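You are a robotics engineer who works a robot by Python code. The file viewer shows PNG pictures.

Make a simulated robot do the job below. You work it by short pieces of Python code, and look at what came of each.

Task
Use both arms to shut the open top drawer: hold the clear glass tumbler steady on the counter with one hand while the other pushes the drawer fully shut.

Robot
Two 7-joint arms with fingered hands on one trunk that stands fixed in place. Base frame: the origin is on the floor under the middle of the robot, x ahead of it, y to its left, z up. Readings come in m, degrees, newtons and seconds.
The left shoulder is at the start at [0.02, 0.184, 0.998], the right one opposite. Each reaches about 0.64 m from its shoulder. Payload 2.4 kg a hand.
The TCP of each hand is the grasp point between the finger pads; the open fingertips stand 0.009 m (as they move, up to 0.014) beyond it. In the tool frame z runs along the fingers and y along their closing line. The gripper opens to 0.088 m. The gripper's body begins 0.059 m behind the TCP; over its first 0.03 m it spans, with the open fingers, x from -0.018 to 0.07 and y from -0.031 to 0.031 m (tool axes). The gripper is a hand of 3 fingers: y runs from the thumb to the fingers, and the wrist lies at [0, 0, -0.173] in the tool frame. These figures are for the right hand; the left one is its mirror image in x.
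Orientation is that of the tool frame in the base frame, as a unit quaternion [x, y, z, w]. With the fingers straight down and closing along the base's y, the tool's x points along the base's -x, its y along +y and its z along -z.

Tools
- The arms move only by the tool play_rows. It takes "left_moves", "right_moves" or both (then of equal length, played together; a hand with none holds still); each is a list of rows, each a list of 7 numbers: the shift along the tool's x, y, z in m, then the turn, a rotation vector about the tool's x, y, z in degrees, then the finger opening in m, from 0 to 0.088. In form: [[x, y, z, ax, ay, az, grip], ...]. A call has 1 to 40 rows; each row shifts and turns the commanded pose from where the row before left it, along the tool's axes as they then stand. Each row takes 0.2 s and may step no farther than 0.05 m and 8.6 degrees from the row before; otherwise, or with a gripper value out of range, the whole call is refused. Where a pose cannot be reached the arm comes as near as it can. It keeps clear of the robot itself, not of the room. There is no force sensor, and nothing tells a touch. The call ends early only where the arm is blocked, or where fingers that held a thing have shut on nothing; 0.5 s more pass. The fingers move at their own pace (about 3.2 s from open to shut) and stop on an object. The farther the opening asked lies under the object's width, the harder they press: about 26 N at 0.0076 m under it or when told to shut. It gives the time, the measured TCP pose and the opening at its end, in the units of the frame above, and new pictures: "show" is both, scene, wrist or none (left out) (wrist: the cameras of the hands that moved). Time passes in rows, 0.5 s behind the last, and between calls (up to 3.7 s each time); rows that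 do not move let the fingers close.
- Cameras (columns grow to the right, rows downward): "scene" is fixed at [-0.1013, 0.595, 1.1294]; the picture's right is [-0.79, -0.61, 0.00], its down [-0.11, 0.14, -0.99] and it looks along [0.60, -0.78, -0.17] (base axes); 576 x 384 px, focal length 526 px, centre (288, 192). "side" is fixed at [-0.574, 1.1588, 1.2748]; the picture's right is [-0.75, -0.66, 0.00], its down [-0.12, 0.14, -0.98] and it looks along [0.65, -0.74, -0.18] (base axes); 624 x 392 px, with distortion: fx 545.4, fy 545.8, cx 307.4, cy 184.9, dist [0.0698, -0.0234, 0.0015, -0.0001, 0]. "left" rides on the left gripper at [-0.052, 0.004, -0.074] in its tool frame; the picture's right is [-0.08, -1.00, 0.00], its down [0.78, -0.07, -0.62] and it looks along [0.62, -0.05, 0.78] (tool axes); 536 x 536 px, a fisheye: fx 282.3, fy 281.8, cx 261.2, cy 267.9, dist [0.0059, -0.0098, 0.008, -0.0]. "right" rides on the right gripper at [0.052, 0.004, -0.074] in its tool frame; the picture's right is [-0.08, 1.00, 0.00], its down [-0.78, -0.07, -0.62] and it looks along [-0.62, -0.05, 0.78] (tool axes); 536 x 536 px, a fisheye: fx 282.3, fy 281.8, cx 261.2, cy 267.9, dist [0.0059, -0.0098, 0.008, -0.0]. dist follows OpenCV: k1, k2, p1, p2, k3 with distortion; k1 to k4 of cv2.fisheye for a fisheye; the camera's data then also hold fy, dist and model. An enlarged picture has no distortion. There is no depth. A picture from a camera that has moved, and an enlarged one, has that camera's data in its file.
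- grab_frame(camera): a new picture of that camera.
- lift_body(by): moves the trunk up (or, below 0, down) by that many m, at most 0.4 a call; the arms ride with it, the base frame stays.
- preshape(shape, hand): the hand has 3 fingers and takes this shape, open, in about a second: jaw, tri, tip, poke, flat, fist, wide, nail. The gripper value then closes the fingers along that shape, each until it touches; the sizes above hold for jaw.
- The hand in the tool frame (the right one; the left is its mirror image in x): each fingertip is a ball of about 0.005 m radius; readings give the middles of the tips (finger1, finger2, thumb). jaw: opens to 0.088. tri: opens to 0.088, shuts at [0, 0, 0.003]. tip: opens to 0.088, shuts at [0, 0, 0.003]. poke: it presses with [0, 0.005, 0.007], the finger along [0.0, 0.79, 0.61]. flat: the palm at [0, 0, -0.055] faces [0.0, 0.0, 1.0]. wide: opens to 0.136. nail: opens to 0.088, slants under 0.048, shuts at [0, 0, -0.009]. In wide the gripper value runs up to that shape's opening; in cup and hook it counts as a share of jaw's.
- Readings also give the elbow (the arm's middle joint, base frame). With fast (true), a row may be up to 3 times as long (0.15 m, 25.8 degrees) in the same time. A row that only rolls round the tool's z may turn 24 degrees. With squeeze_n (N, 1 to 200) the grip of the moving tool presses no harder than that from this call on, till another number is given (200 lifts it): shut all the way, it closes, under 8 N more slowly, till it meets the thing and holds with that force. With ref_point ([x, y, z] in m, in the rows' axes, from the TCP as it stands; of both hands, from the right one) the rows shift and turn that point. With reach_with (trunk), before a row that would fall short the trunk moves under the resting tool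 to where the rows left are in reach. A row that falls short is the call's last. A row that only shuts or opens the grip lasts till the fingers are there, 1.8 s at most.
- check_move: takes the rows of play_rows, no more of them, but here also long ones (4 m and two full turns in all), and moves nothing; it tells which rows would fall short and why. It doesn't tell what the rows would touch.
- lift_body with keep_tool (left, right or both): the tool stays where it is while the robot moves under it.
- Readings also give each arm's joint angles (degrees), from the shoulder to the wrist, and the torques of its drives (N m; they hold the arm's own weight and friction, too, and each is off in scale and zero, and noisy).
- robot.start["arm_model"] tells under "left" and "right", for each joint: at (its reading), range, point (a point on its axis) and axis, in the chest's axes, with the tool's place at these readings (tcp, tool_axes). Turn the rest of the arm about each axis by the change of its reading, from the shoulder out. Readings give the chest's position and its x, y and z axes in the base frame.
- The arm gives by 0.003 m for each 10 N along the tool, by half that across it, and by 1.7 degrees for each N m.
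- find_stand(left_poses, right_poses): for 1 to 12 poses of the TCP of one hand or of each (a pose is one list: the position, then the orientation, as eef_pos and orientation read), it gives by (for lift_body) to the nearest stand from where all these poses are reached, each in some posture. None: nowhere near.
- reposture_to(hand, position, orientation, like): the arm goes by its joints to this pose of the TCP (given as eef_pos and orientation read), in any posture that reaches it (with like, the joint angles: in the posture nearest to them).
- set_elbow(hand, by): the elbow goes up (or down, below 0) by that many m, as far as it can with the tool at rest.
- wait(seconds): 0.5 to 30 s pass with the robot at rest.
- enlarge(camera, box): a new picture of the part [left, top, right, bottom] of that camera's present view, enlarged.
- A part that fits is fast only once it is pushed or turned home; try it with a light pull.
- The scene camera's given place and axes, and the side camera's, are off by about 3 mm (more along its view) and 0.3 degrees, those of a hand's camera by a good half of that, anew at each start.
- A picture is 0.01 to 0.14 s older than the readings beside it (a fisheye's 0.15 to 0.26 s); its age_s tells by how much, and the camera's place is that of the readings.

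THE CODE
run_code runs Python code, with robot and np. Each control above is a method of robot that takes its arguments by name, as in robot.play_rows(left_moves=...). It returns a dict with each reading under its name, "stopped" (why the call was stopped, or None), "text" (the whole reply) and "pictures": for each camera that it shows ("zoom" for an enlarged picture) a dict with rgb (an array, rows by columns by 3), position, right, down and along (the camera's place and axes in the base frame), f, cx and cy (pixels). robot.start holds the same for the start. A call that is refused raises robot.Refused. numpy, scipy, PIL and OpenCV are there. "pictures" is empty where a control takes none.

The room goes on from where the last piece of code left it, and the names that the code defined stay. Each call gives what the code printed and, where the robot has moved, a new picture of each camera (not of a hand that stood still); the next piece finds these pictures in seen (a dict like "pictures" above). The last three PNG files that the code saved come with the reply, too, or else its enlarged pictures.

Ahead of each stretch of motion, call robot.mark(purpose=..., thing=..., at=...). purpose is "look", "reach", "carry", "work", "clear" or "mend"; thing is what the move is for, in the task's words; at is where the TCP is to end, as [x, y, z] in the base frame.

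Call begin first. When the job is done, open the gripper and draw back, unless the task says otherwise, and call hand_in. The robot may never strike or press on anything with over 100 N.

Request:
begin()

```text
The code runs in /workdir/runs/start0.
t: 0.0
left_eef_pos: [0.3253, 0.1429, 1.1292]
left_orientation: [0.0, 1.0, -0.001, 0.0]
left_finger_gap: 0.0877
left_shape: jaw
left_fingertips: [[-0.0081, 0.0497, 0.0031], [0.0079, 0.049, 0.0028], [0.0001, -0.0496, 0.0028]]
left_joint angles: [161.3, -9.8, -7.3, 55.2, 12.1, -106.7, 89.7]
left_joint torques: [3.54, 1.45, -0.46, -2.19, -0.04, 0.01, 0.01]
left_elbow: [0.1197, 0.145, 1.2124]
right_eef_pos: [0.2912, -0.1432, 1.1509]
right_orientation: [0.0, 1.0, 0.001, 0.001]
right_finger_gap: 0.088
right_shape: jaw
right_fingertips: [[0.0078, 0.0499, 0.0041], [-0.0084, 0.0483, 0.0041], [-0.0004, -0.0501, 0.0031]]
right_joint angles: [164.6, 8.4, 28.8, 58.4, -15.6, -111.1, -69.3]
right_joint torques: [3.93, -0.44, 0.65, -1.45, -0.05, -0.11, -0.04]
right_elbow: [0.1072, -0.2063, 1.223]
trunk travel left (down, up): [-0.211, 0.619]
chest position: [0.0009, -0.0001, 0.9978]
chest axes: [[1.0, -0.0002, -0.0002], [0.0002, 1.0, 0.0], [0.0002, 0.0, 1.0]]
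at 0 s; pictures: scene, right, left, side
```

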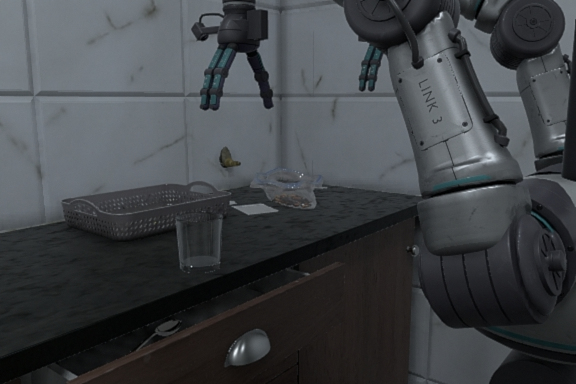

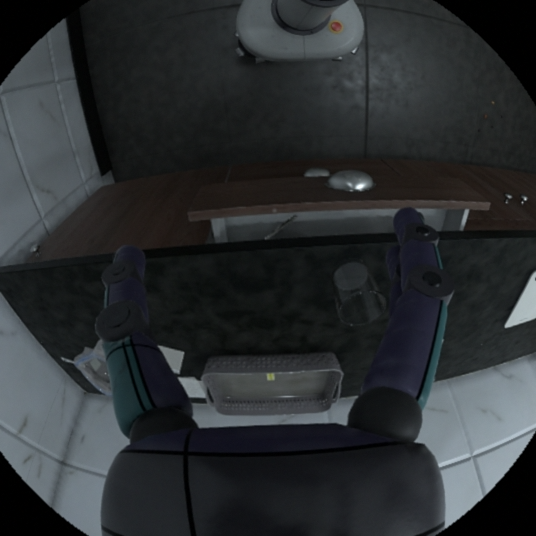

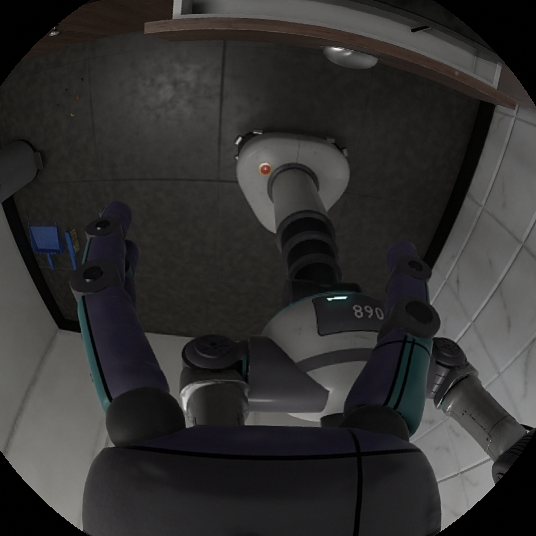

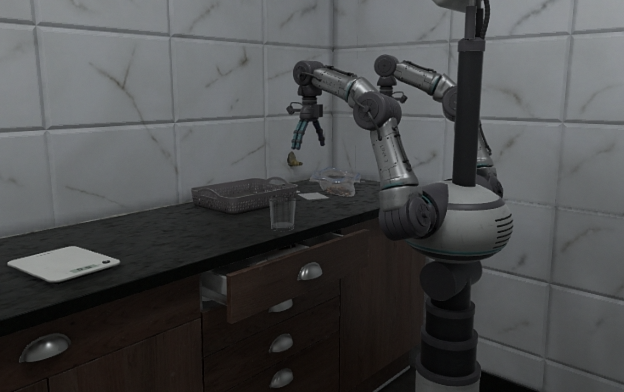

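```python
import json
from PIL import Image
s=robot.start
print(s.keys())
print(s['arm_model'])
for k,p in s['pictures'].items():
    print(k,{a:(b if a!='rgb' else b.shape) for a,b in p.items()})
z1=robot.enlarge(camera='scene',box=[130,180,280,300])
z2=robot.enlarge(camera='side',box=[180,160,400,340])
z3=robot.enlarge(camera='scene',box=[40,230,400,384])
```

```text
dict_keys(['stopped', 'text', 't', 'left_eef_pos', 'left_orientation', 'left_finger_gap', 'left_shape', 'left_fingertips', 'left_joint angles', 'left_joint torques', 'left_elbow', 'right_eef_pos', 'right_orientation', 'right_finger_gap', 'right_shape', 'right_fingertips', 'right_joint angles', 'right_joint torques', 'right_elbow', 'trunk travel left (down, up)', 'chest position', 'chest axes', 'pictures', 'arm_model'])
{'left': {'at': [161.27, -9.84, -7.28, 55.19, 12.13, -106.74, 89.68], 'range': [[-66.0, 170.0], [-23.0, 147.0], [-147.0, 147.0], [2.0, 144.0], [-164.0, 164.0], [-115.0, 115.0], [-172.0, 172.0]], 'point': [[0.0198, 0.1232, 0.0002], [0.0198, 0.1843, 0.0002], [0.0425, 0.1721, 0.0672], [0.1202, 0.1467, 0.2156], [0.1805, 0.1416, 0.2605], [0.3243, 0.1423, 0.3038], [0.3243, 0.1423, 0.2488]], 'axis': [[0.0, -1.0, 0.0], [-0.9471, 0.0, 0.3209], [-0.3162, 0.1709, -0.9332], [-0.0657, 0.9773, 0.2012], [-0.9575, -0.005, -0.2882], [0.0052, -1.0, 0.0], [-0.0002, 0.0, 1.0]], 'slides': [False, False, False, False, False, False, False], 'tcp': [0.3243, 0.1423, 0.1307], 'tool_axes': [[-1.0, 0.0003, -0.0002], [0.0003, 1.0, 0.0], [0.0002, 0.0, -1.0]]}, 'right': {'at': [164.64, 8.35, 28.85, 58.38, -15.58, -111.09, -69.32], 'range': [[-66.0, 170.0], [-23.0, 147.0], [-147.0, 147.0], [2.0, 144.0], [-164.0, 164.0], [-115.0, 115.0], [-172.0, 172.0]], 'point': [[0.0198, -0.1232, 0.0002], [0.0198, -0.1843, 0.0002], [0.0386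, -0.1947, 0.0687], [0.105, -0.2065, 0.2242], [0.1607, -0.193, 0.2732], [0.2916, -0.1434, 0.3273], [0.2917, -0.1434, 0.2723]], 'axis': [[0.0, -1.0, 0.0], [0.9643, 0.0, -0.2646], [0.2618, -0.1452, 0.9541], [-0.4316, 0.8666, 0.2504], [0.8724, 0.3303, 0.3604], [0.354, -0.9352, 0.0002], [0.0006, 0.0, -1.0]], 'slides': [False, False, False, False, False, False, False], 'tcp': [0.2917, -0.1434, 0.1542], 'tool_axes': [[-1.0, -0.001, -0.0006], [-0.001, 1.0, 0.0], [0.0006, 0.0, -1.0]]}}
scene {'position': array([-0.1013,  0.595 ,  1.1294]), 'right': array([-0.7892, -0.6141,  0.    ]), 'down': array([-0.1058,  0.1359, -0.9851]), 'along': array([ 0.6049, -0.7774, -0.1722]), 'f': 526.4, 'cx': 288.0, 'cy': 192.0, 'age_s': 0.026, 'rgb': (384, 576, 3)}
right {'position': array([ 0.2407, -0.1392,  1.2256]), 'right': array([ 8.330e-02,  9.966e-01, -7.000e-04]), 'down': array([ 0.7807, -0.0648,  0.6215]), 'along': array([ 0.6193, -0.0522, -0.7834]), 'f': 282.3, 'cx': 261.2, 'cy': 267.9, 'fy': 281.8, 'dist': array([ 0.0059, -0.0098,  0.008 , -0.    ]), 'model': 'fisheye', 'age_s': 0.202, 'rgb': (536, 536, 3)}
left {'position': array([0.3766, 0.1456, 1.2034]), 'right': array([ 8.300e-02, -9.965e-01,  7.000e-04]), 'down': array([-0.7817, -0.0647,  0.6203]), 'along': array([-0.6181, -0.052 , -0.7844]), 'f': 282.3, 'cx': 261.2, 'cy': 267.9, 'fy': 281.8, 'dist': array([ 0.0059, -0.0098,  0.008 , -0.    ]), 'model': 'fisheye', 'age_s': 0.184, 'rgb': (536, 536, 3)}
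side {'position': array([-0.574 ,  1.1588,  1.2748]), 'right': array([-0.7481, -0.6636,  0.    ]), 'down': array([-0.1201,  0.1354, -0.9835]), 'along': array([ 0.6526, -0.7357, -0.1811]), 'f': 545.4, 'cx': 307.4, 'cy': 184.9, 'fy': 545.8, 'dist': array([ 0.0698, -0.0234,  0.0015, -0.0001,  0.    ]), 'model': 'radial', 'age_s': 0.031, 'rgb': (392, 624, 3)}
at 0 s; pictures: 002_zoom.png, 003_zoom.png, 004_zoom.png
```

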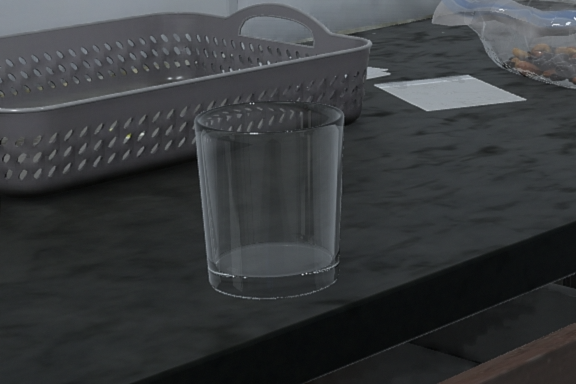

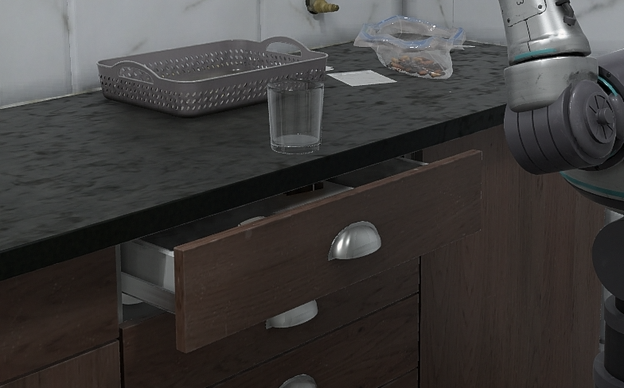

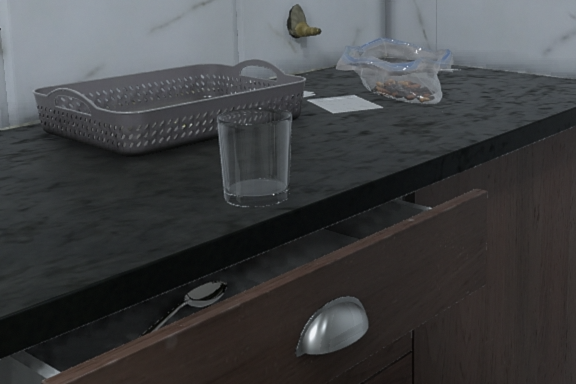

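```python
z4=robot.enlarge(camera='scene',box=[110,290,230,370])
z5=robot.enlarge(camera='right',box=[190,150,420,350])
z6=robot.enlarge(camera='left',box=[280,0,520,130])
for z in (z1,z4,z5,z6):
    p=z['pictures']['zoom']; print({a:(b if a!='rgb' else b.shape) for a,b in p.items()})
```

```text
{'position': array([-0.1013,  0.595 ,  1.1294]), 'right': array([-0.7892, -0.6141,  0.    ]), 'down': array([-0.1058,  0.1359, -0.9851]), 'along': array([ 0.6049, -0.7774, -0.1722]), 'f': 1684.5, 'cx': 553.6, 'cy': 38.4, 'age_s': 0.026, 'rgb': (384, 576, 3)}
{'position': array([-0.1013,  0.595 ,  1.1294]), 'right': array([-0.7892, -0.6141,  0.    ]), 'down': array([-0.1058,  0.1359, -0.9851]), 'along': array([ 0.6049, -0.7774, -0.1722]), 'f': 2526.7, 'cx': 854.4, 'cy': -470.4, 'age_s': 0.026, 'rgb': (384, 576, 3)}
{'position': array([ 0.2407, -0.1392,  1.2256]), 'right': array([ 8.330e-02,  9.966e-01, -7.000e-04]), 'down': array([ 0.7807, -0.0648,  0.6215]), 'along': array([ 0.6193, -0.0522, -0.7834]), 'f': 564.3, 'cx': 154.4, 'cy': 314.5, 'age_s': 0.202, 'rgb': (536, 536, 3)}
{'position': array([0.3766, 0.1456, 1.2034]), 'right': array([ 8.300e-02, -9.965e-01,  7.000e-04]), 'down': array([-0.7817, -0.0647,  0.6203]), 'along': array([-0.6181, -0.052 , -0.7844]), 'f': 258.7, 'cx': -18.9, 'cy': 554.5, 'age_s': 0.184, 'rgb': (536, 536, 3)}
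at 0 s; pictures: 005_zoom.png, 006_zoom.png, 007_zoom.png
```

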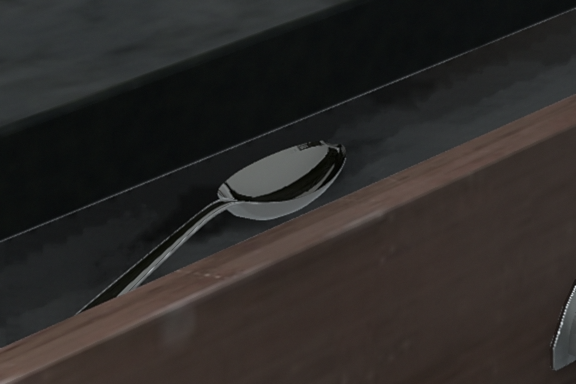

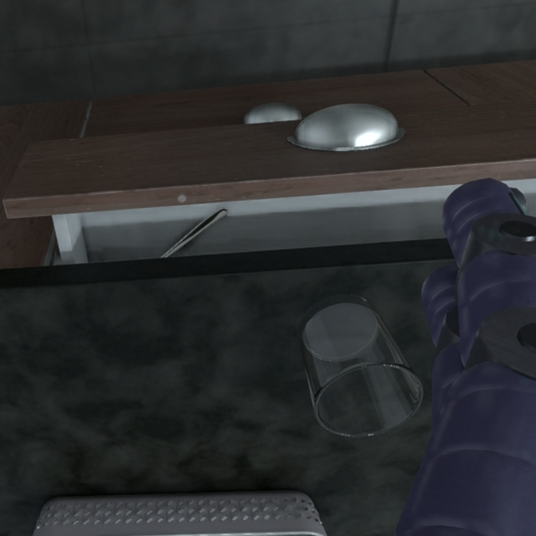

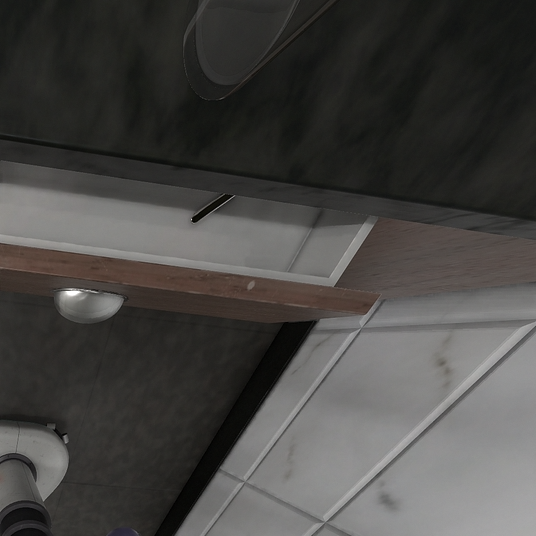

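```python
import cv2
from scipy.spatial.transform import Rotation as R
def ray(p,u,v):
    K=np.array([[p['f'],0,p['cx']],[0,p.get('fy',p['f']),p['cy']],[0,0,1.]])
    m=p.get('model')
    pt=np.array([[[u,v]]],float)
    if m=='fisheye': x,y=cv2.fisheye.undistortPoints(pt,K,np.array(p['dist'],float))[0,0]
    elif m=='radial': x,y=cv2.undistortPoints(pt,K,np.array(p['dist'],float))[0,0]
    else: x,y=(u-p['cx'])/p['f'],(v-p['cy'])/p.get('fy',p['f'])
    d=x*np.array(p['right'])+y*np.array(p['down'])+np.array(p['along'])
    return np.array(p['position']),d/np.linalg.norm(d)
def proj(p,X):
    X=np.atleast_2d(np.array(X,float))-np.array(p['position'])
    c=X@np.array([p['right'],p['down'],p['along']]).T
    K=np.array([[p['f'],0,p['cx']],[0,p.get('fy',p['f']),p['cy']],[0,0,1.]])
    m=p.get('model')
    if m=='fisheye': o=cv2.fisheye.projectPoints(c[:,None,:],np.zeros(3),np.zeros(3),K,np.array(p['dist'],float))[0]
    else: o=cv2.projectPoints(c,np.zeros(3),np.zeros(3),K,np.array(p['dist'],float) if m=='radial' else np.zeros(5))[0]
    return o[:,0,:]
def tri(*obs):
    A=np.zeros((3,3));b=np.zeros(3);rs=[]
    for p,u,v in obs:
        o,d=ray(p,u,v);M=np.eye(3)-np.outer(d,d);A+=M;b+=M@o;rs.append((o,M))
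    X=np.linalg.solve(A,b)
    return X.round(4),[round(float(np.linalg.norm(M@(X-o))),4) for o,M in rs]
def onplane(p,u,v,ax,val):
    o,d=ray(p,u,v);return (o+d*(val-o[ax])/d[ax]).round(4)
Z=lambda z:z['pictures']['zoom']
P1,P2,P3,P4,P5,P6=map(Z,(z1,z2,z3,z4,z5,z6))
print('rim',tri((P1,270,117),(P2,295,86),(P5,368,400)))
print('base in',tri((P1,274,260),(P5,340,333)))
print('base',tri((P1,274,280),(P2,296,146),(P5,338,326)))
print('drawer front top right corner',tri((P3,487,191),(P2,482,151),(P5,3,200),(P6,366,316)))
print('drawer front mark',tri((P4,176,322),(P5,182,199),(P6,251,286)))
print('handle',tri((P3,335,325),(P2,356,241),(P5,347,127),(P6,90,304)))
print('spoon end',tri((P5,225,212),(P6,193,220)))
```

```text
rim (array([ 0.563 , -0.0076,  0.9321]), [0.002, 0.0027, 0.0036])
base in (array([ 0.564 , -0.0081,  0.8542]), [0.0031, 0.0031])
base (array([ 0.5636, -0.0077,  0.8432]), [0.003, 0.0016, 0.0045])
drawer front top right corner (array([ 0.4413, -0.2859,  0.8029]), [0.0019, 0.0041, 0.0053, 0.0034])
drawer front mark (array([ 0.522 , -0.0707,  0.7313]), [0.1767, 0.0684, 0.1181])
handle (array([0.4328, 0.0106, 0.7384]), [0.0007, 0.0015, 0.0026, 0.003])
spoon end (array([ 0.5157, -0.0921,  0.722 ]), [0.0008, 0.0008])
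at 0 s; pictures: none, as the robot has not moved
```

```python
z7=robot.enlarge(camera='side',box=[185,255,285,335])
z8=robot.enlarge(camera='side',box=[290,215,390,295])
z9=robot.enlarge(camera='right',box=[400,150,536,260])
P7,P8,P9=map(Z,(z7,z8,z9))
```

```text
at 0 s; pictures: 008_zoom.png, 009_zoom.png, 010_zoom.png
```

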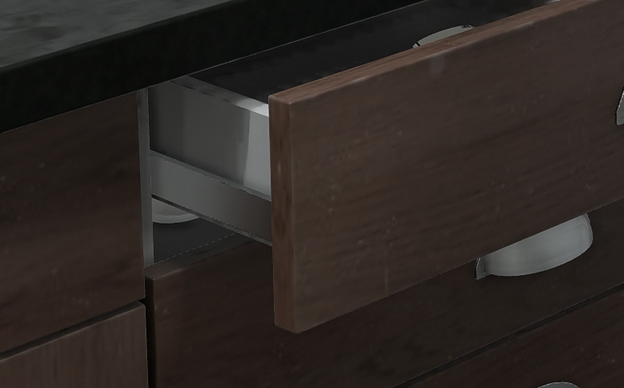

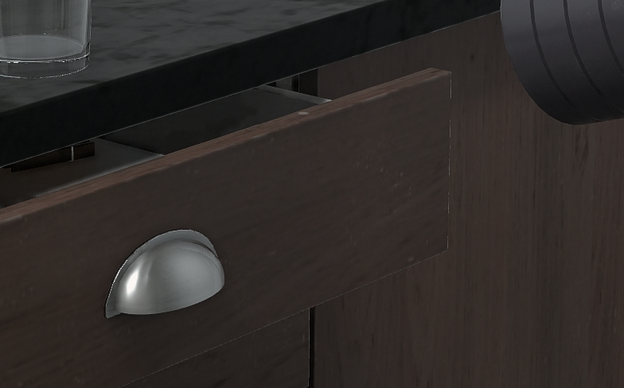

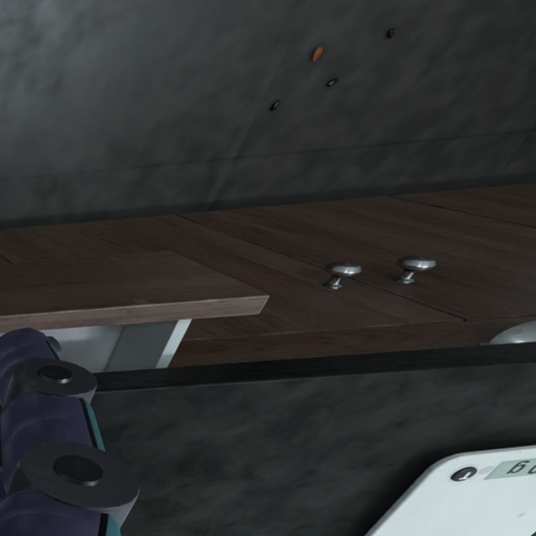

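```python
z10=robot.enlarge(camera='left',box=[100,0,260,70])
z11=robot.enlarge(camera='right',box=[320,250,400,335])
z12=robot.enlarge(camera='right',box=[170,160,290,260])
P10,P11,P12=map(Z,(z10,z11,z12))
```

```text
at 0 s; pictures: 011_zoom.png, 012_zoom.png, 013_zoom.png
```

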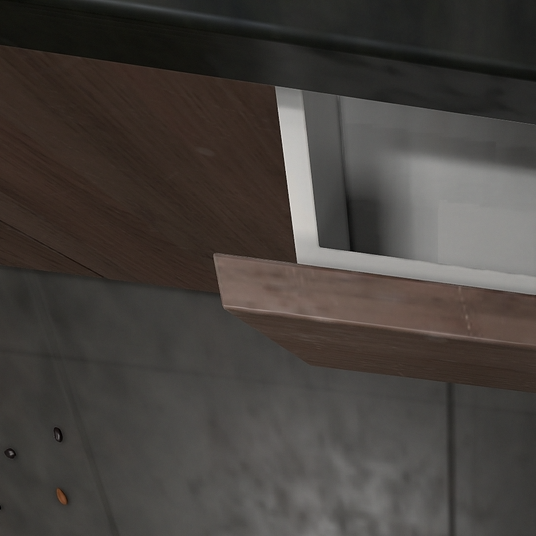

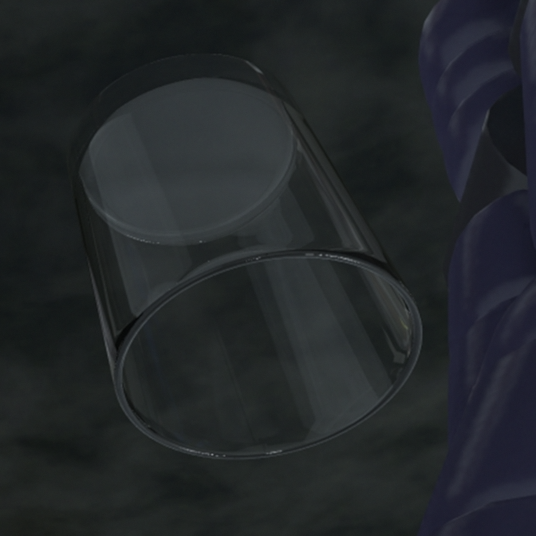

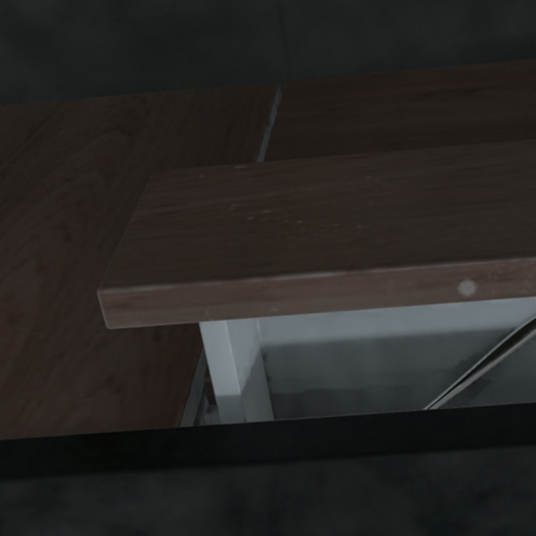

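```python
print('TL front',tri((P7,291,101),(P9,269,296),(P10,224,308)))
print('TL back',tri((P7,269,96),(P9,259,314),(P10,214,254)))
print('BL front',tri((P7,296,333),(P9,172,251),(P10,309,365)))
print('TR front',tri((P8,451,71),(P12,98,291),(P6,366,316),(P3,487,191)))
print('TR back',tri((P8,431,68),(P12,107,328),(P6,379,295)))
print('BR front',tri((P8,447,250),(P12,152,173)))
print('spot',tri((P8,303,113),(P12,467,288),(P6,251,286)))
# the lower drawer's top left corner, on y plane
for yv in (0.305,0.31,0.315):
    print('lower drawer TL',onplane(P7,154,279,1,yv),'neigh',onplane(P7,145,302,1,yv+0.003))
print('lower drawer R edge', onplane(P8,310,330,1,-0.286),onplane(P12,265,150,1,-0.286))
for zc in (0.84,0.843):
    print('counter edge',onplane(P12,0,478,2,zc),onplane(P12,535,443,2,zc),onplane(P9,535,362,2,zc),onplane(P10,0,12,2,zc),onplane(P10,535,78,2,zc),onplane(P7,0,72,2,zc),onplane(P1,576,222,2,zc))
from scipy.optimize import least_squares
rimpts=[(P11,[(114,378),(422,340),(300,250),(230,459),(160,295),(400,282),(355,424),(140,429)]),(P1,[(195,120),(344,115),(270,101),(270,134)])]
def res(q,items):
    r=[]
    for p,pts in items:
        th=np.linspace(0,2*np.pi,2000)
        c=proj(p,np.c_[q[0]+q[3]*np.cos(th),q[1]+q[3]*np.sin(th),q[2]+0*th])
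        sc=np.linalg.norm(q[:3]-p['position'])/p['f']
        for u in pts: r.append(np.min(np.linalg.norm(c-u,axis=1))*sc)
    return r
o=least_squares(res,[0.563,-0.008,0.932,0.04],args=(rimpts,),diff_step=1e-3,x_scale=0.01);print(o.x,np.round(o.fun,4))
d=(np.array([0.563,-0.008,0.932])-P1['position'])@P1['along'];print('rim dia',149/P1['f']*d*0.987)
d=(np.array([0.563,-0.008,0.843])-P1['position'])@P1['along'];print('base dia',129/P1['f']*d*0.987)
print('basket near rim',tri((P5,300,493),(P1,30,112)))
for u,v in [(40,505),(170,493),(300,492)]:
    print(onplane(P5,u,v,2,0.843))
print(onplane(P1,20,195,2,0.843),onplane(P1,360,122,2,0.843))
```

```text
TL front (array([0.443 , 0.307 , 0.8042]), [0.0041, 0.0031, 0.0026])
TL back (array([0.4598, 0.3076, 0.8035]), [0.0044, 0.0036, 0.0029])
BL front (array([0.4432, 0.3087, 0.6777]), [0.005, 0.0043, 0.0033])
TR front (array([ 0.4413, -0.2858,  0.8031]), [0.0039, 0.0052, 0.0033, 0.002])
TR back (array([ 0.4589, -0.2856,  0.8021]), [0.0046, 0.0041, 0.0022])
BR front (array([ 0.4422, -0.285 ,  0.6749]), [0.0045, 0.0045])
spot (array([ 0.4529, -0.1383,  0.8037]), [0.0045, 0.004, 0.003])
lower drawer TL [0.5613 0.305  0.6692] neigh [0.5662 0.308  0.6552]
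lower drawer TL [0.5546 0.31   0.6728] neigh [0.5595 0.313  0.6589]
lower drawer TL [0.548  0.315  0.6763] neigh [0.5528 0.318  0.6625]
lower drawer R edge [ 0.5561 -0.286   0.5873] [ 0.5762 -0.286   0.2971]
counter edge [ 0.506  -0.3302  0.84  ] [ 0.5068 -0.1117  0.84  ] [0.5084 0.5386 0.84  ] [0.5057 0.3539 0.84  ] [0.5086 0.1577 0.84  ] [0.4962 0.4417 0.84  ] [ 0.5021 -0.2029  0.84  ]
counter edge [ 0.5039 -0.3287  0.843 ] [ 0.5047 -0.1119  0.843 ] [0.5063 0.5333 0.843 ] [0.5047 0.3522 0.843 ] [0.5075 0.1576 0.843 ] [0.4888 0.4466 0.843 ] [ 0.4958 -0.1946  0.843 ]
[ 0.56598621 -0.00711915  0.93426397  0.04016984] [0.0016 0.0005 0.0018 0.0014 0.0014 0.0011 0.0012 0.0002 0.0017 0.0043
 0.0022 0.0029]
rim dia 0.07897484334915406
base dia 0.06953259444229741
basket near rim (array([ 0.7801, -0.0223,  0.8886]), [0.0177, 0.0177])
[ 0.8185 -0.3234  0.843 ]
[ 0.807  -0.1686  0.843 ]
[ 0.8174 -0.0191  0.843 ]
[ 0.8162 -0.0241  0.843 ] [ 0.793  -0.3119  0.843 ]
at 0 s; pictures: none, as the robot has not moved
```

```python
print('spoon bowl',tri((P4,285,175),(P7,445,38)),onplane(P4,285,180,2,0.715),onplane(P4,95,308,2,0.72))
from scipy.spatial.transform import Slerp
def ori(az,tilt):
    a,t=np.radians([az,tilt])
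    z=np.array([np.cos(a)*np.cos(t),np.sin(a)*np.cos(t),-np.sin(t)])
    y=np.array([-np.sin(a),np.cos(a),0]);x=np.cross(y,z)
    return R.from_matrix(np.c_[x,y,z])
def torows(p,r,poses,grip):
    rows=[];g=np.broadcast_to(grip,len(poses))
    for (q,s_),gi in zip(poses,g):
        rows.append([*map(float,r.inv().apply(q-p)),*map(float,(r.inv()*s_).as_rotvec(degrees=True)),float(gi)])
        p,r=q,s_
    return rows
def ease(n):
    t=np.arange(1,n+1)/n;return 0.5-0.5*np.cos(np.pi*t)
def bez(pts,t):
    pts=[np.array(a,float) for a in pts]
    while len(pts)>1: pts=[a*(1-t)+b*t for a,b in zip(pts[:-1],pts[1:])]
    return pts[0]
def path(pts,r0,r1,n):
    sl=Slerp([0,1],R.concatenate([r0,r1]))
    return [(bez(pts,t),sl(min(1,t))) for t in ease(n)]
pose=lambda d,h:(np.array(d[h+'_eef_pos']),R.from_quat(d[h+'_orientation']))
pL,rL=pose(s,'left');pR,rR=pose(s,'right')
G=np.array([0.565,-0.007,0.907])
RL=ori(-20,24);zL=RL.apply([0,0,1])
RR=ori(6,20);zR=RR.apply([0,0,1])
preL=G-0.095*zL
preR=np.array([0.405,-0.11,0.738])
N=18
LP=path([pL,preL-0.07*zL+[0,0,0.02],preL],rL,RL,N)
RP=path([pR,[0.37,-0.13,1.0],[0.35,-0.115,0.76],preR],rR,RR,N)
lr=torows(pL,rL,LP+[(G-0.003*zL,RL)],0.088);rr=torows(pR,rR,RP+[(np.array([0.556,-0.11,0.738]),RR)],0.088)
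print(np.max(np.linalg.norm(np.array(rr)[:N,:3],axis=1)),np.max(np.linalg.norm(np.array(rr)[:N,3:6],axis=1)))
c=robot.check_move(left_moves=lr,right_moves=rr);print(c['text'])
```

```text
spoon bowl (array([6.437e-01, 7.000e-04, 7.131e-01]), [0.0015, 0.0015]) [0.634  0.0071 0.715 ] [0.5954 0.1208 0.72  ]
0.04482993679977821 6.086711250459092
every row is in reach
left fingertips at the last pose, as now bent (base frame): [[0.584, 0.038, 0.913], [0.578, 0.04, 0.899], [0.547, -0.054, 0.906]]
right fingertips at the last pose, as now bent (base frame): [[0.552, -0.062, 0.729], [0.557, -0.061, 0.744], [0.564, -0.16, 0.737]]
at 0 s; pictures: scene, side
```

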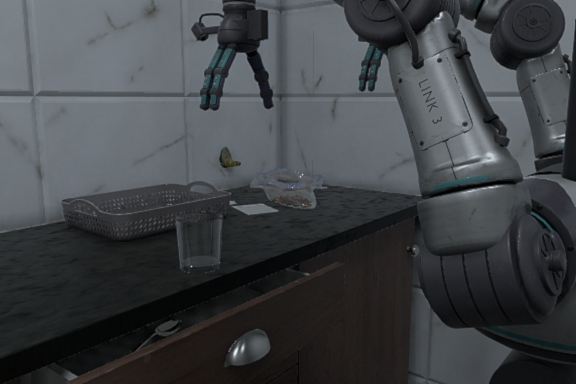

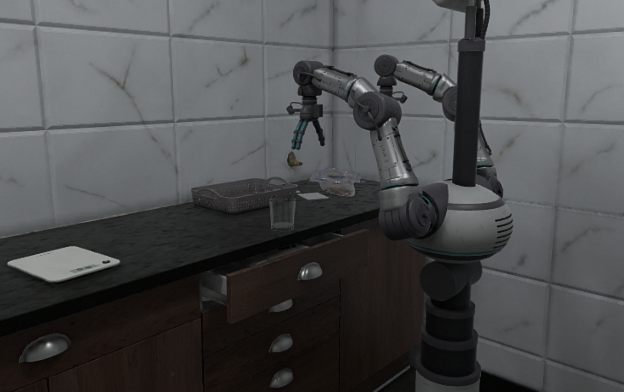

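```python
robot.mark(purpose='reach',thing='clear glass tumbler',at=[float(v) for v in G])
a=robot.preshape(shape='wide',hand='left')
robot.mark(purpose='reach',thing='top drawer',at=[float(v) for v in preR])
a=robot.preshape(shape='fist',hand='right');print(a['text'])
```

```text
t: 2.5
left_eef_pos: [0.3253, 0.143, 1.1292]
left_orientation: [0.0, 1.0, -0.001, 0.0]
left_finger_gap: 0.1359
left_shape: wide
left_fingertips: [[-0.0084, 0.0734, -0.0141], [0.0083, 0.0735, -0.0143], [-0.0004, -0.0729, -0.0153]]
left_joint angles: [161.3, -9.8, -7.3, 55.2, 12.1, -106.7, 89.7]
left_joint torques: [3.73, 1.35, -0.46, -2.28, -0.02, 0.05, 0.02]
left_elbow: [0.1197, 0.145, 1.2124]
right_eef_pos: [0.2912, -0.1431, 1.1509]
right_orientation: [-0.001, 1.0, 0.001, 0.001]
right_finger_gap: 0.0001
right_shape: fist
right_fingertips: [[0.0088, -0.0235, -0.0606], [-0.0081, -0.0235, -0.061], [0.0002, 0.0063, -0.0039]]
right_joint angles: [164.6, 8.4, 28.8, 58.4, -15.6, -111.1, -69.3]
right_joint torques: [3.96, -0.39, 0.71, -1.45, -0.06, -0.1, -0.04]
right_elbow: [0.1072, -0.2063, 1.223]
trunk travel left (down, up): [-0.211, 0.619]
chest position: [0.0009, -0.0001, 0.9978]
chest axes: [[1.0, 0.0, -0.0002], [0.0, 1.0, 0.0], [0.0002, 0.0, 1.0]]
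at 2 s; pictures: scene, right, left, side
```

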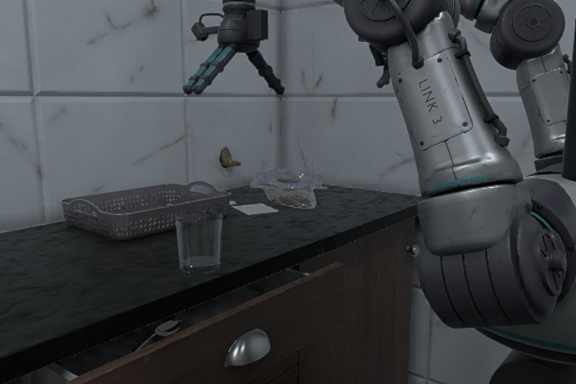

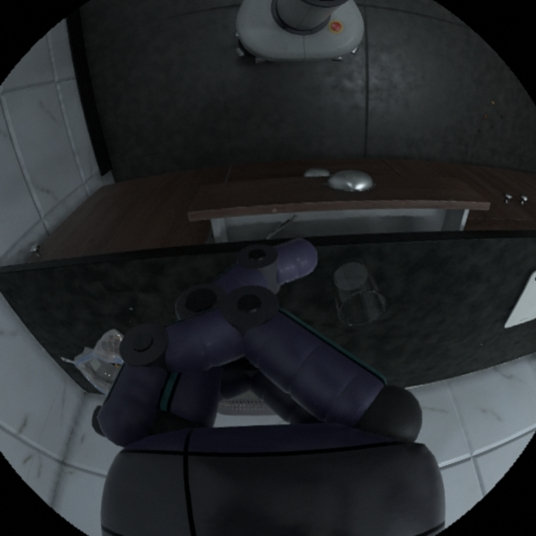

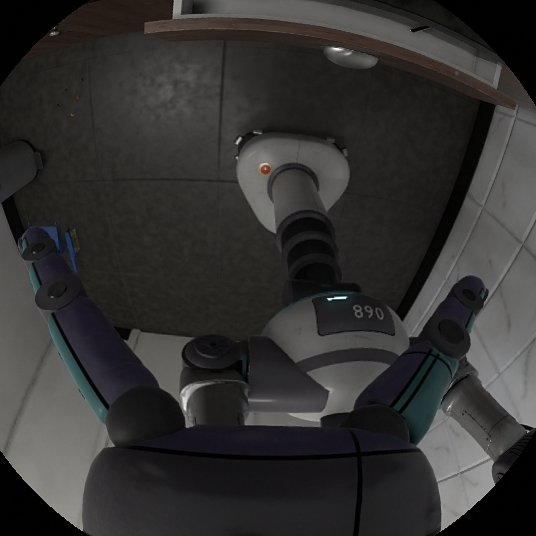

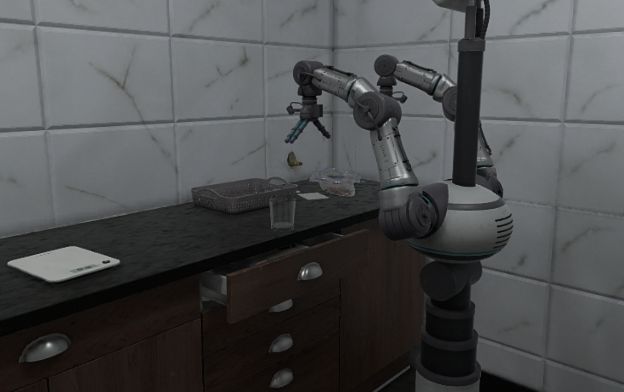

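```python
lr=torows(pL,rL,LP,0.112);rr=torows(pR,rR,RP,0.0)
robot.mark(purpose='reach',thing='clear glass tumbler (left hand) and top drawer (right hand)',at=[float(v) for v in preL])
a=robot.play_rows(left_moves=lr,right_moves=rr);print(a['text'])
print(preL,RL.as_quat(),preR,RR.as_quat())
```

```text
t: 6.6
left_eef_pos: [0.4837, 0.0227, 0.944]
left_orientation: [0.144, 0.826, -0.092, 0.537]
left_finger_gap: 0.1121
left_shape: wide
left_fingertips: [[-0.0083, 0.0607, -0.0039], [0.0079, 0.0609, -0.0037], [0.0004, -0.0613, -0.0049]]
left_joint angles: [141.4, -7.4, 18.8, 101.3, 4.7, 26.3, 79.9]
left_joint torques: [5.16, 1.32, 0.15, -2.09, -0.1, 0.19, 0.05]
left_elbow: [0.185, 0.1428, 1.1703]
right_eef_pos: [0.4052, -0.1114, 0.7375]
right_orientation: [-0.044, 0.819, 0.028, 0.572]
right_finger_gap: 0.0001
right_shape: fist
right_fingertips: [[0.0082, -0.0232, -0.0611], [-0.0081, -0.0235, -0.061], [0.0, -0.0008, -0.0093]]
right_joint angles: [101.6, -11.6, 4.6, 110.8, 7.0, 79.5, -91.4]
right_joint torques: [6.18, -0.08, 0.22, 0.04, -0.06, 0.06, -0.03]
right_elbow: [0.2518, -0.1349, 1.0179]
left joints allow a turn about the tool's z of: [290.0, -230.0]
right joints allow a turn about the tool's z of: [360.0, -90.0]
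trunk travel left (down, up): [-0.211, 0.619]
chest position: [0.0009, -0.0001, 0.998]
chest axes: [[1.0, 0.0, -0.0002], [0.0, 1.0, 0.0], [0.0002, 0.0, 1.0]]
[0.48344707 0.02268284 0.94563998] [ 0.14563362  0.82592928 -0.09457558  0.53636474] [ 0.405 -0.11   0.738] [-0.04287111  0.81802942  0.03001867  0.57279037]
at 7 s; pictures: scene, right, left, side
```

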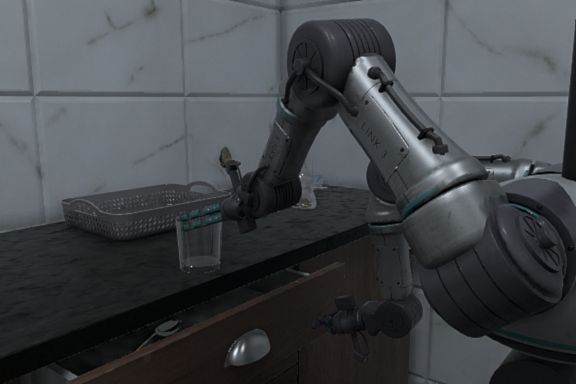

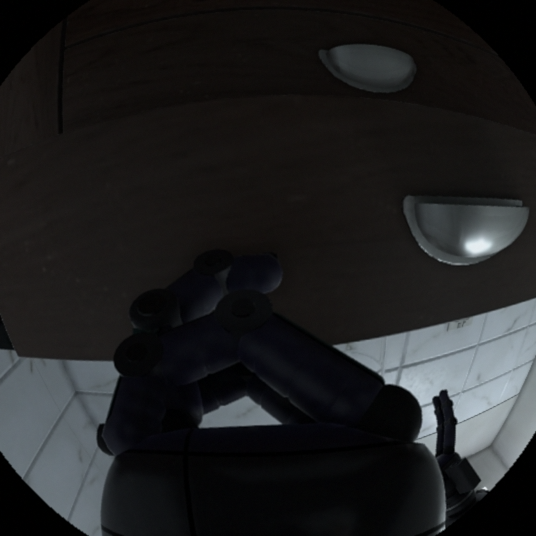

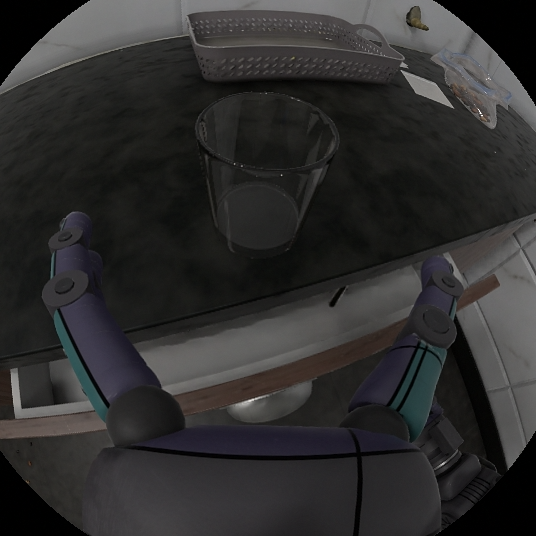

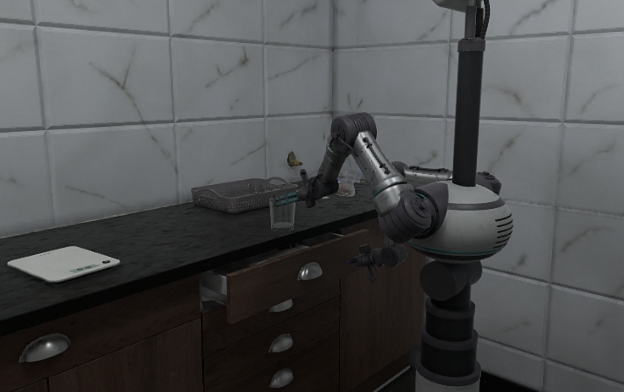

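```python
zl=Z(robot.enlarge(camera='left',box=[170,75,365,270]))
def circ(c,r):
    th=np.linspace(0,2*np.pi,60);return np.c_[c[0]+r*np.cos(th),c[1]+r*np.sin(th),c[2]+0*th]
def overlay(p,pts,name,gain=2.0):
    im=np.clip(p['rgb'].astype(float)*gain,0,255).astype(np.uint8).copy()
    if len(pts):
        for u,v in proj(p,pts): cv2.circle(im,(int(round(u)),int(round(v))),1,(255,0,0),-1)
    Image.fromarray(im).save(name)
overlay(zl,np.r_[circ([0.565,-0.007,0.933],0.0395),circ([0.565,-0.007,0.842],0.0347)],'ov.png')
overlay(zl,[],'ov0.png')
```

```text
at 7 s; pictures: ov.png, ov0.png
```

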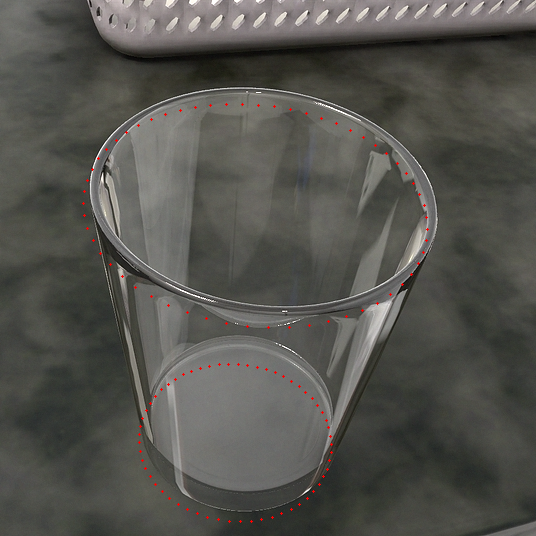

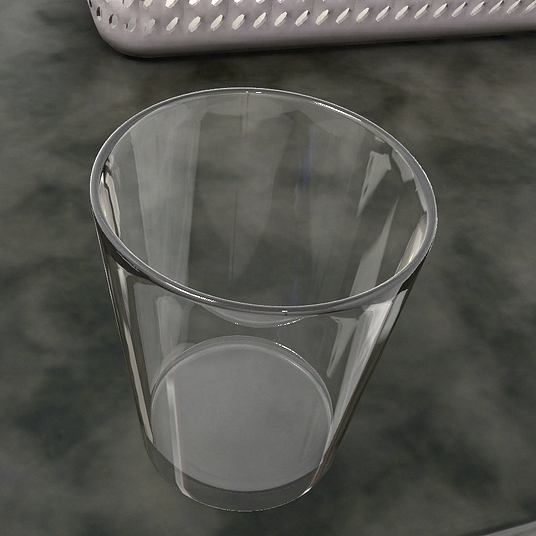

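```python
rp=[(zl,[(90,188),(438,216),(250,87),(275,314),(140,112),(380,125),(128,262),(392,288),(200,299),(320,97)])]
o=least_squares(lambda q:res(np.r_[q,0.0397],rp),[0.567,-0.009,0.935],diff_step=1e-3,x_scale=0.01);print(o.x,np.round(o.fun,4))
o2=least_squares(res,[0.567,-0.009,0.935,0.0397],args=(rp+rimpts,),diff_step=1e-3,x_scale=0.01);print(o2.x,np.round(o2.fun,4))
pl,rl=pose(a,'left')
tips=pl+rl.apply(np.array(a['left_fingertips']))
print(proj(seen['left'],tips))
print('rim centre in tool',rl.inv().apply(o.x-pl),rl.inv().apply(o2.x[:3]-pl))
overlay(seen['left'],tips,'ov.png')
im=Image.open('ov.png');w=Image.new('RGB',(800,400));w.paste(im.crop((35,190,115,270)).resize((400,400)),(0,0));w.paste(im.crop((395,230,475,310)).resize((400,400)),(400,0));w.save('ov.png')
```

```text
[ 0.56570484 -0.0091477   0.9359115 ] [0.0003 0.0003 0.0005 0.0005 0.0001 0.0003 0.0005 0.0003 0.     0.0007]
[ 0.56573241 -0.00832407  0.93532614  0.03994667] [0.0014 0.0005 0.0011 0.0006 0.0002 0.0012 0.001  0.0001 0.0012 0.0015
 0.0024 0.0015 0.0009 0.0008 0.0012 0.0003 0.0011 0.0012 0.     0.0042
 0.0033 0.0042]
[[ 80.43830735 230.29035495]
 [ 91.98457948 267.78885927]
 [426.48703829 275.34929573]]
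rim centre in tool [-0.02833988 -0.00239414  0.08363978] [-0.02770095 -0.0016109   0.08364871]
at 7 s; pictures: ov.png
```

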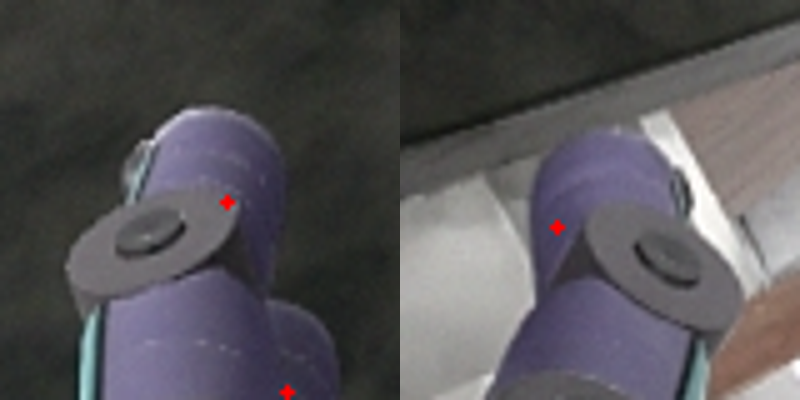

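```python
p0=s['pictures']['left']
def intool(p,pp,rr_,u,v,xv):
    o_,d=ray(p,u,v);o_=rr_.inv().apply(o_-pp);d=rr_.inv().apply(d);return (o_+d*(xv-o_[0])/d[0]).round(4)
for nm,u,v,xv in [('th dist joint',415,267,-0.007),('th mid joint',416,318,-0.008),('th base',380,435,0),('th inner base',345,402,0),('th inner mid',370,350,0),('th inner joint',387,310,0),('th inner tip',387,255,0),
                  ('f dist joint',103,226,-0.015),('f mid joint',93,274,-0.016),('f base',145,425,-0.008),('f inner base',168,392,-0.008),('f inner mid',145,335,-0.008),('f inner joint',124,285,-0.008),('f inner tip',131,215,-0.008)]:
    print(nm,intool(p0,pL,rL,u,v,xv))
```

```text
th dist joint [-0.007  -0.0487 -0.0125]
th mid joint [-0.008  -0.0381 -0.0346]
th base [-0.     -0.0249 -0.0591]
th inner base [ 0.     -0.0187 -0.051 ]
th inner mid [ 0.     -0.0276 -0.0378]
th inner joint [ 0.     -0.0368 -0.0243]
th inner tip [ 0.     -0.0471  0.0033]
f dist joint [-0.015   0.0423 -0.0145]
f mid joint [-0.016   0.0342 -0.0351]
f base [-0.008   0.0171 -0.0606]
f inner base [-0.008   0.0144 -0.0541]
f inner mid [-0.008   0.0216 -0.0426]
f inner joint [-0.008   0.0312 -0.0291]
f inner tip [-0.008   0.0428  0.0047]
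at 7 s; pictures: none, as the robot has not moved
```

```python
G=np.array([0.5657,-0.0087,0.911]);Gt=G-0.001*zL
lp=path([preL,Gt],RL,RL,7)
lr=torows(preL,RL,lp,0.112)+[[0,0,0,0,0,0,0.0]]
robot.mark(purpose='reach',thing='clear glass tumbler',at=[float(v) for v in Gt])
a=robot.play_rows(left_moves=lr,squeeze_n=10);print(a['text'])
zg=Z(robot.enlarge(camera='scene',box=[130,180,280,300]))
```

```text
t: 11.1
left_eef_pos: [0.5634, -0.0093, 0.9104]
left_orientation: [0.145, 0.826, -0.093, 0.536]
left_finger_gap: 0.0766
left_shape: wide
left_fingertips: [[-0.0082, 0.0438, 0.0042], [0.0078, 0.042, 0.0037], [-0.0003, -0.0409, 0.0033]]
left_joint angles: [119.1, -14.7, 13.6, 63.7, 7.9, 11.6, 77.5]
left_joint torques: [6.06, 2.06, -0.05, -2.76, -0.04, 0.42, 0.0]
left_elbow: [0.2342, 0.1185, 1.0902]
right_eef_pos: [0.4054, -0.1114, 0.7372]
right_orientation: [-0.043, 0.819, 0.028, 0.572]
right_finger_gap: 0.0001
right_shape: fist
right_fingertips: [[0.0082, -0.0232, -0.0611], [-0.0081, -0.0235, -0.061], [-0.0002, -0.0024, -0.0081]]
right_joint angles: [101.6, -11.7, 4.6, 110.7, 7.0, 79.4, -91.3]
right_joint torques: [5.98, -0.02, 0.19, -0.06, -0.04, 0.13, -0.04]
right_elbow: [0.2518, -0.1349, 1.0179]
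left joints allow a turn about the tool's z of: [300.0, -240.0]
trunk travel left (down, up): [-0.211, 0.619]
chest position: [0.0009, -0.0001, 0.998]
chest axes: [[1.0, 0.0, -0.0002], [0.0, 1.0, 0.0], [0.0002, 0.0, 1.0]]
at 11 s; pictures: scene, left, side, 023_zoom.png
```

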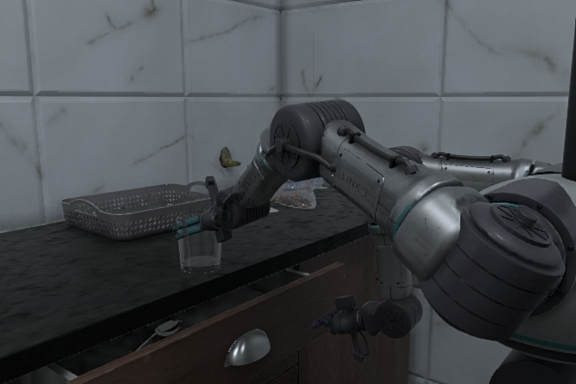

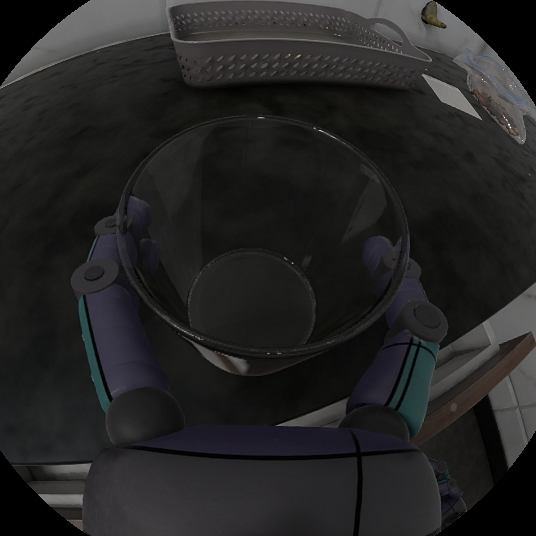

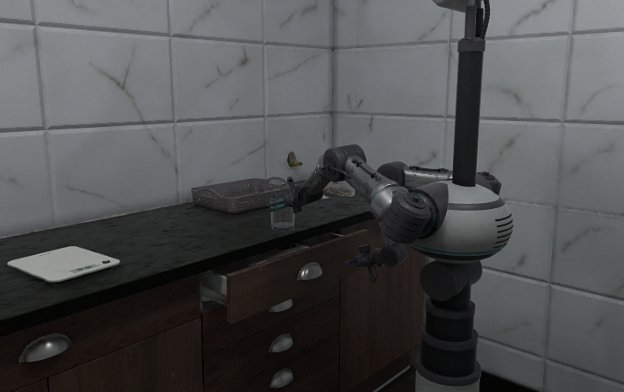

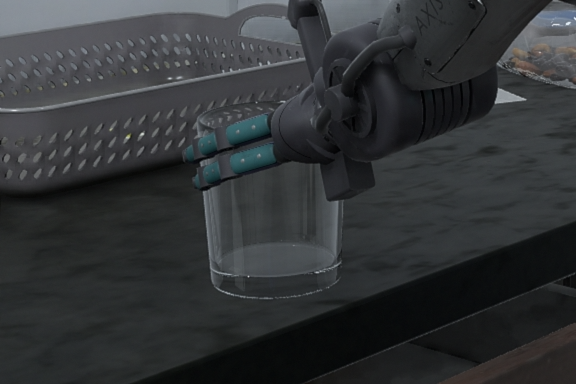

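```python
zr=Z(robot.enlarge(camera='scene',box=[295,275,430,375]))
pr_=robot.grab_frame(camera='right')['pictures']['right']
zr2=Z(robot.enlarge(camera='right',box=[300,20,536,280]))
zr3=Z(robot.enlarge(camera='right',box=[0,0,180,180]))
overlay(zr,[],'a.png');overlay(zr2,[],'b.png',3);overlay(zr3,[],'c.png',5)
```

```text
at 11 s; pictures: a.png, b.png, c.png
```

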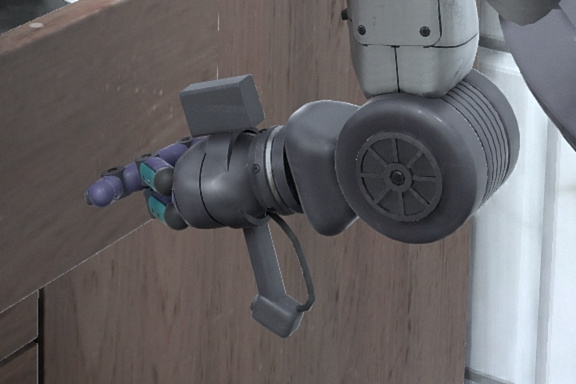

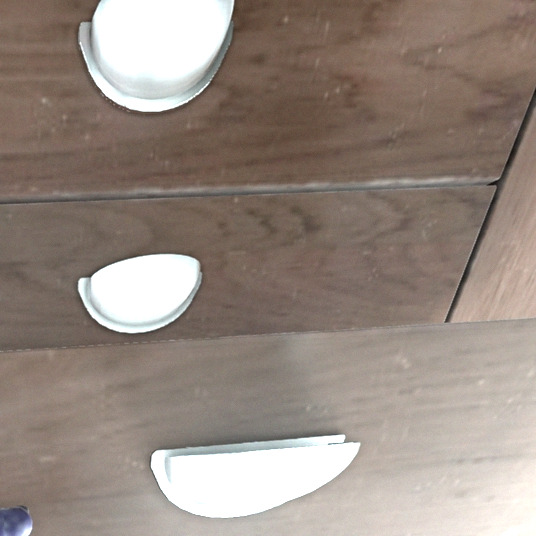

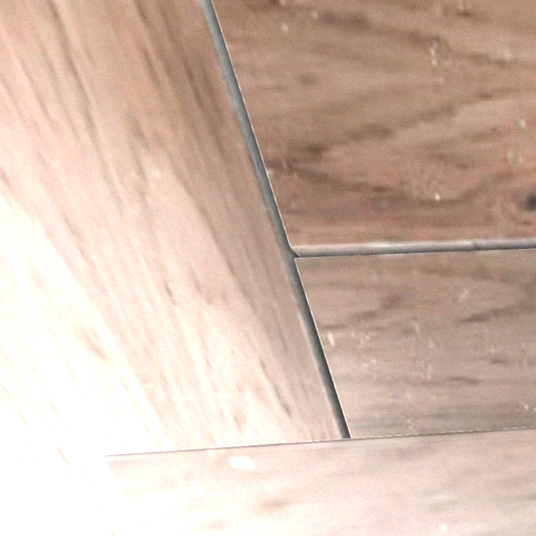

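```python
print('2nd drawer BR',tri((zr3,295,258),(zr,38,339)),onplane(zr3,295,258,1,-0.2858))
print('top drawer BR',onplane(zr3,107,457,1,-0.2858))
print('2nd drawer BL',onplane(zr2,496,185,1,0.307))
print('handle corner top',onplane(zr2,153,452,0,0.442))
hc=onplane(zr2,153,452,0,0.442)
print('handle corner 2nd',onplane(zr2,79,279,1,hc[1]),'3rd',onplane(zr2,80,23,1,hc[1]))
pr,rr_=pose(a,'right')
def intool_y(p,u,v,yv):
    o_,d=ray(p,u,v);o_=rr_.inv().apply(o_-pr);d=rr_.inv().apply(d);t=(o_+d*(yv-o_[1])/d[1]);return t.round(4),rr_.apply(t).round(4)
for nm,u,v,yv in [('box top front far',180,93,-0.015),('box top front near',186,93,0.015),('box top back',243,80,0.015),('thumb',86,198,0),('cam',270,330,0)]:
    print(nm,intool_y(zr,u,v,yv))
print('counter lower edge',onplane(P8,300,68,0,0.505),onplane(P4,300,121,0,0.505),onplane(P12,300,421,0,0.505))
```

```text
2nd drawer BR (array([ 0.5468, -0.2716,  0.5565]), [0.0008, 0.0008]) [ 0.5677 -0.2858  0.5431]
top drawer BR [ 0.4456 -0.2858  0.6764]
2nd drawer BL [0.56   0.307  0.5467]
handle corner top [ 0.442  -0.0366  0.725 ]
handle corner 2nd [ 0.5629 -0.0366  0.5926] 3rd [ 0.5632 -0.0366  0.4599]
box top front far (array([-0.0368, -0.015 , -0.061 ]), array([-0.0428, -0.0193,  0.0556]))
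box top front near (array([-0.0436,  0.015 , -0.0826]), array([-0.0638,  0.0087,  0.0693]))
box top back (array([-0.045 ,  0.015 , -0.1115]), array([-0.0902,  0.0061,  0.0806]))
thumb (array([-0.0001,  0.    , -0.0056]), array([-0.0052, -0.0005,  0.002 ]))
cam (array([ 0.0683,  0.    , -0.0787]), array([-0.0969, -0.0101, -0.037 ]))
counter lower edge [ 0.505  -0.2065  0.8078] [0.505  0.1034 0.8052] [ 0.505  -0.2081  0.8145]
at 11 s; pictures: none, as the robot has not moved
```

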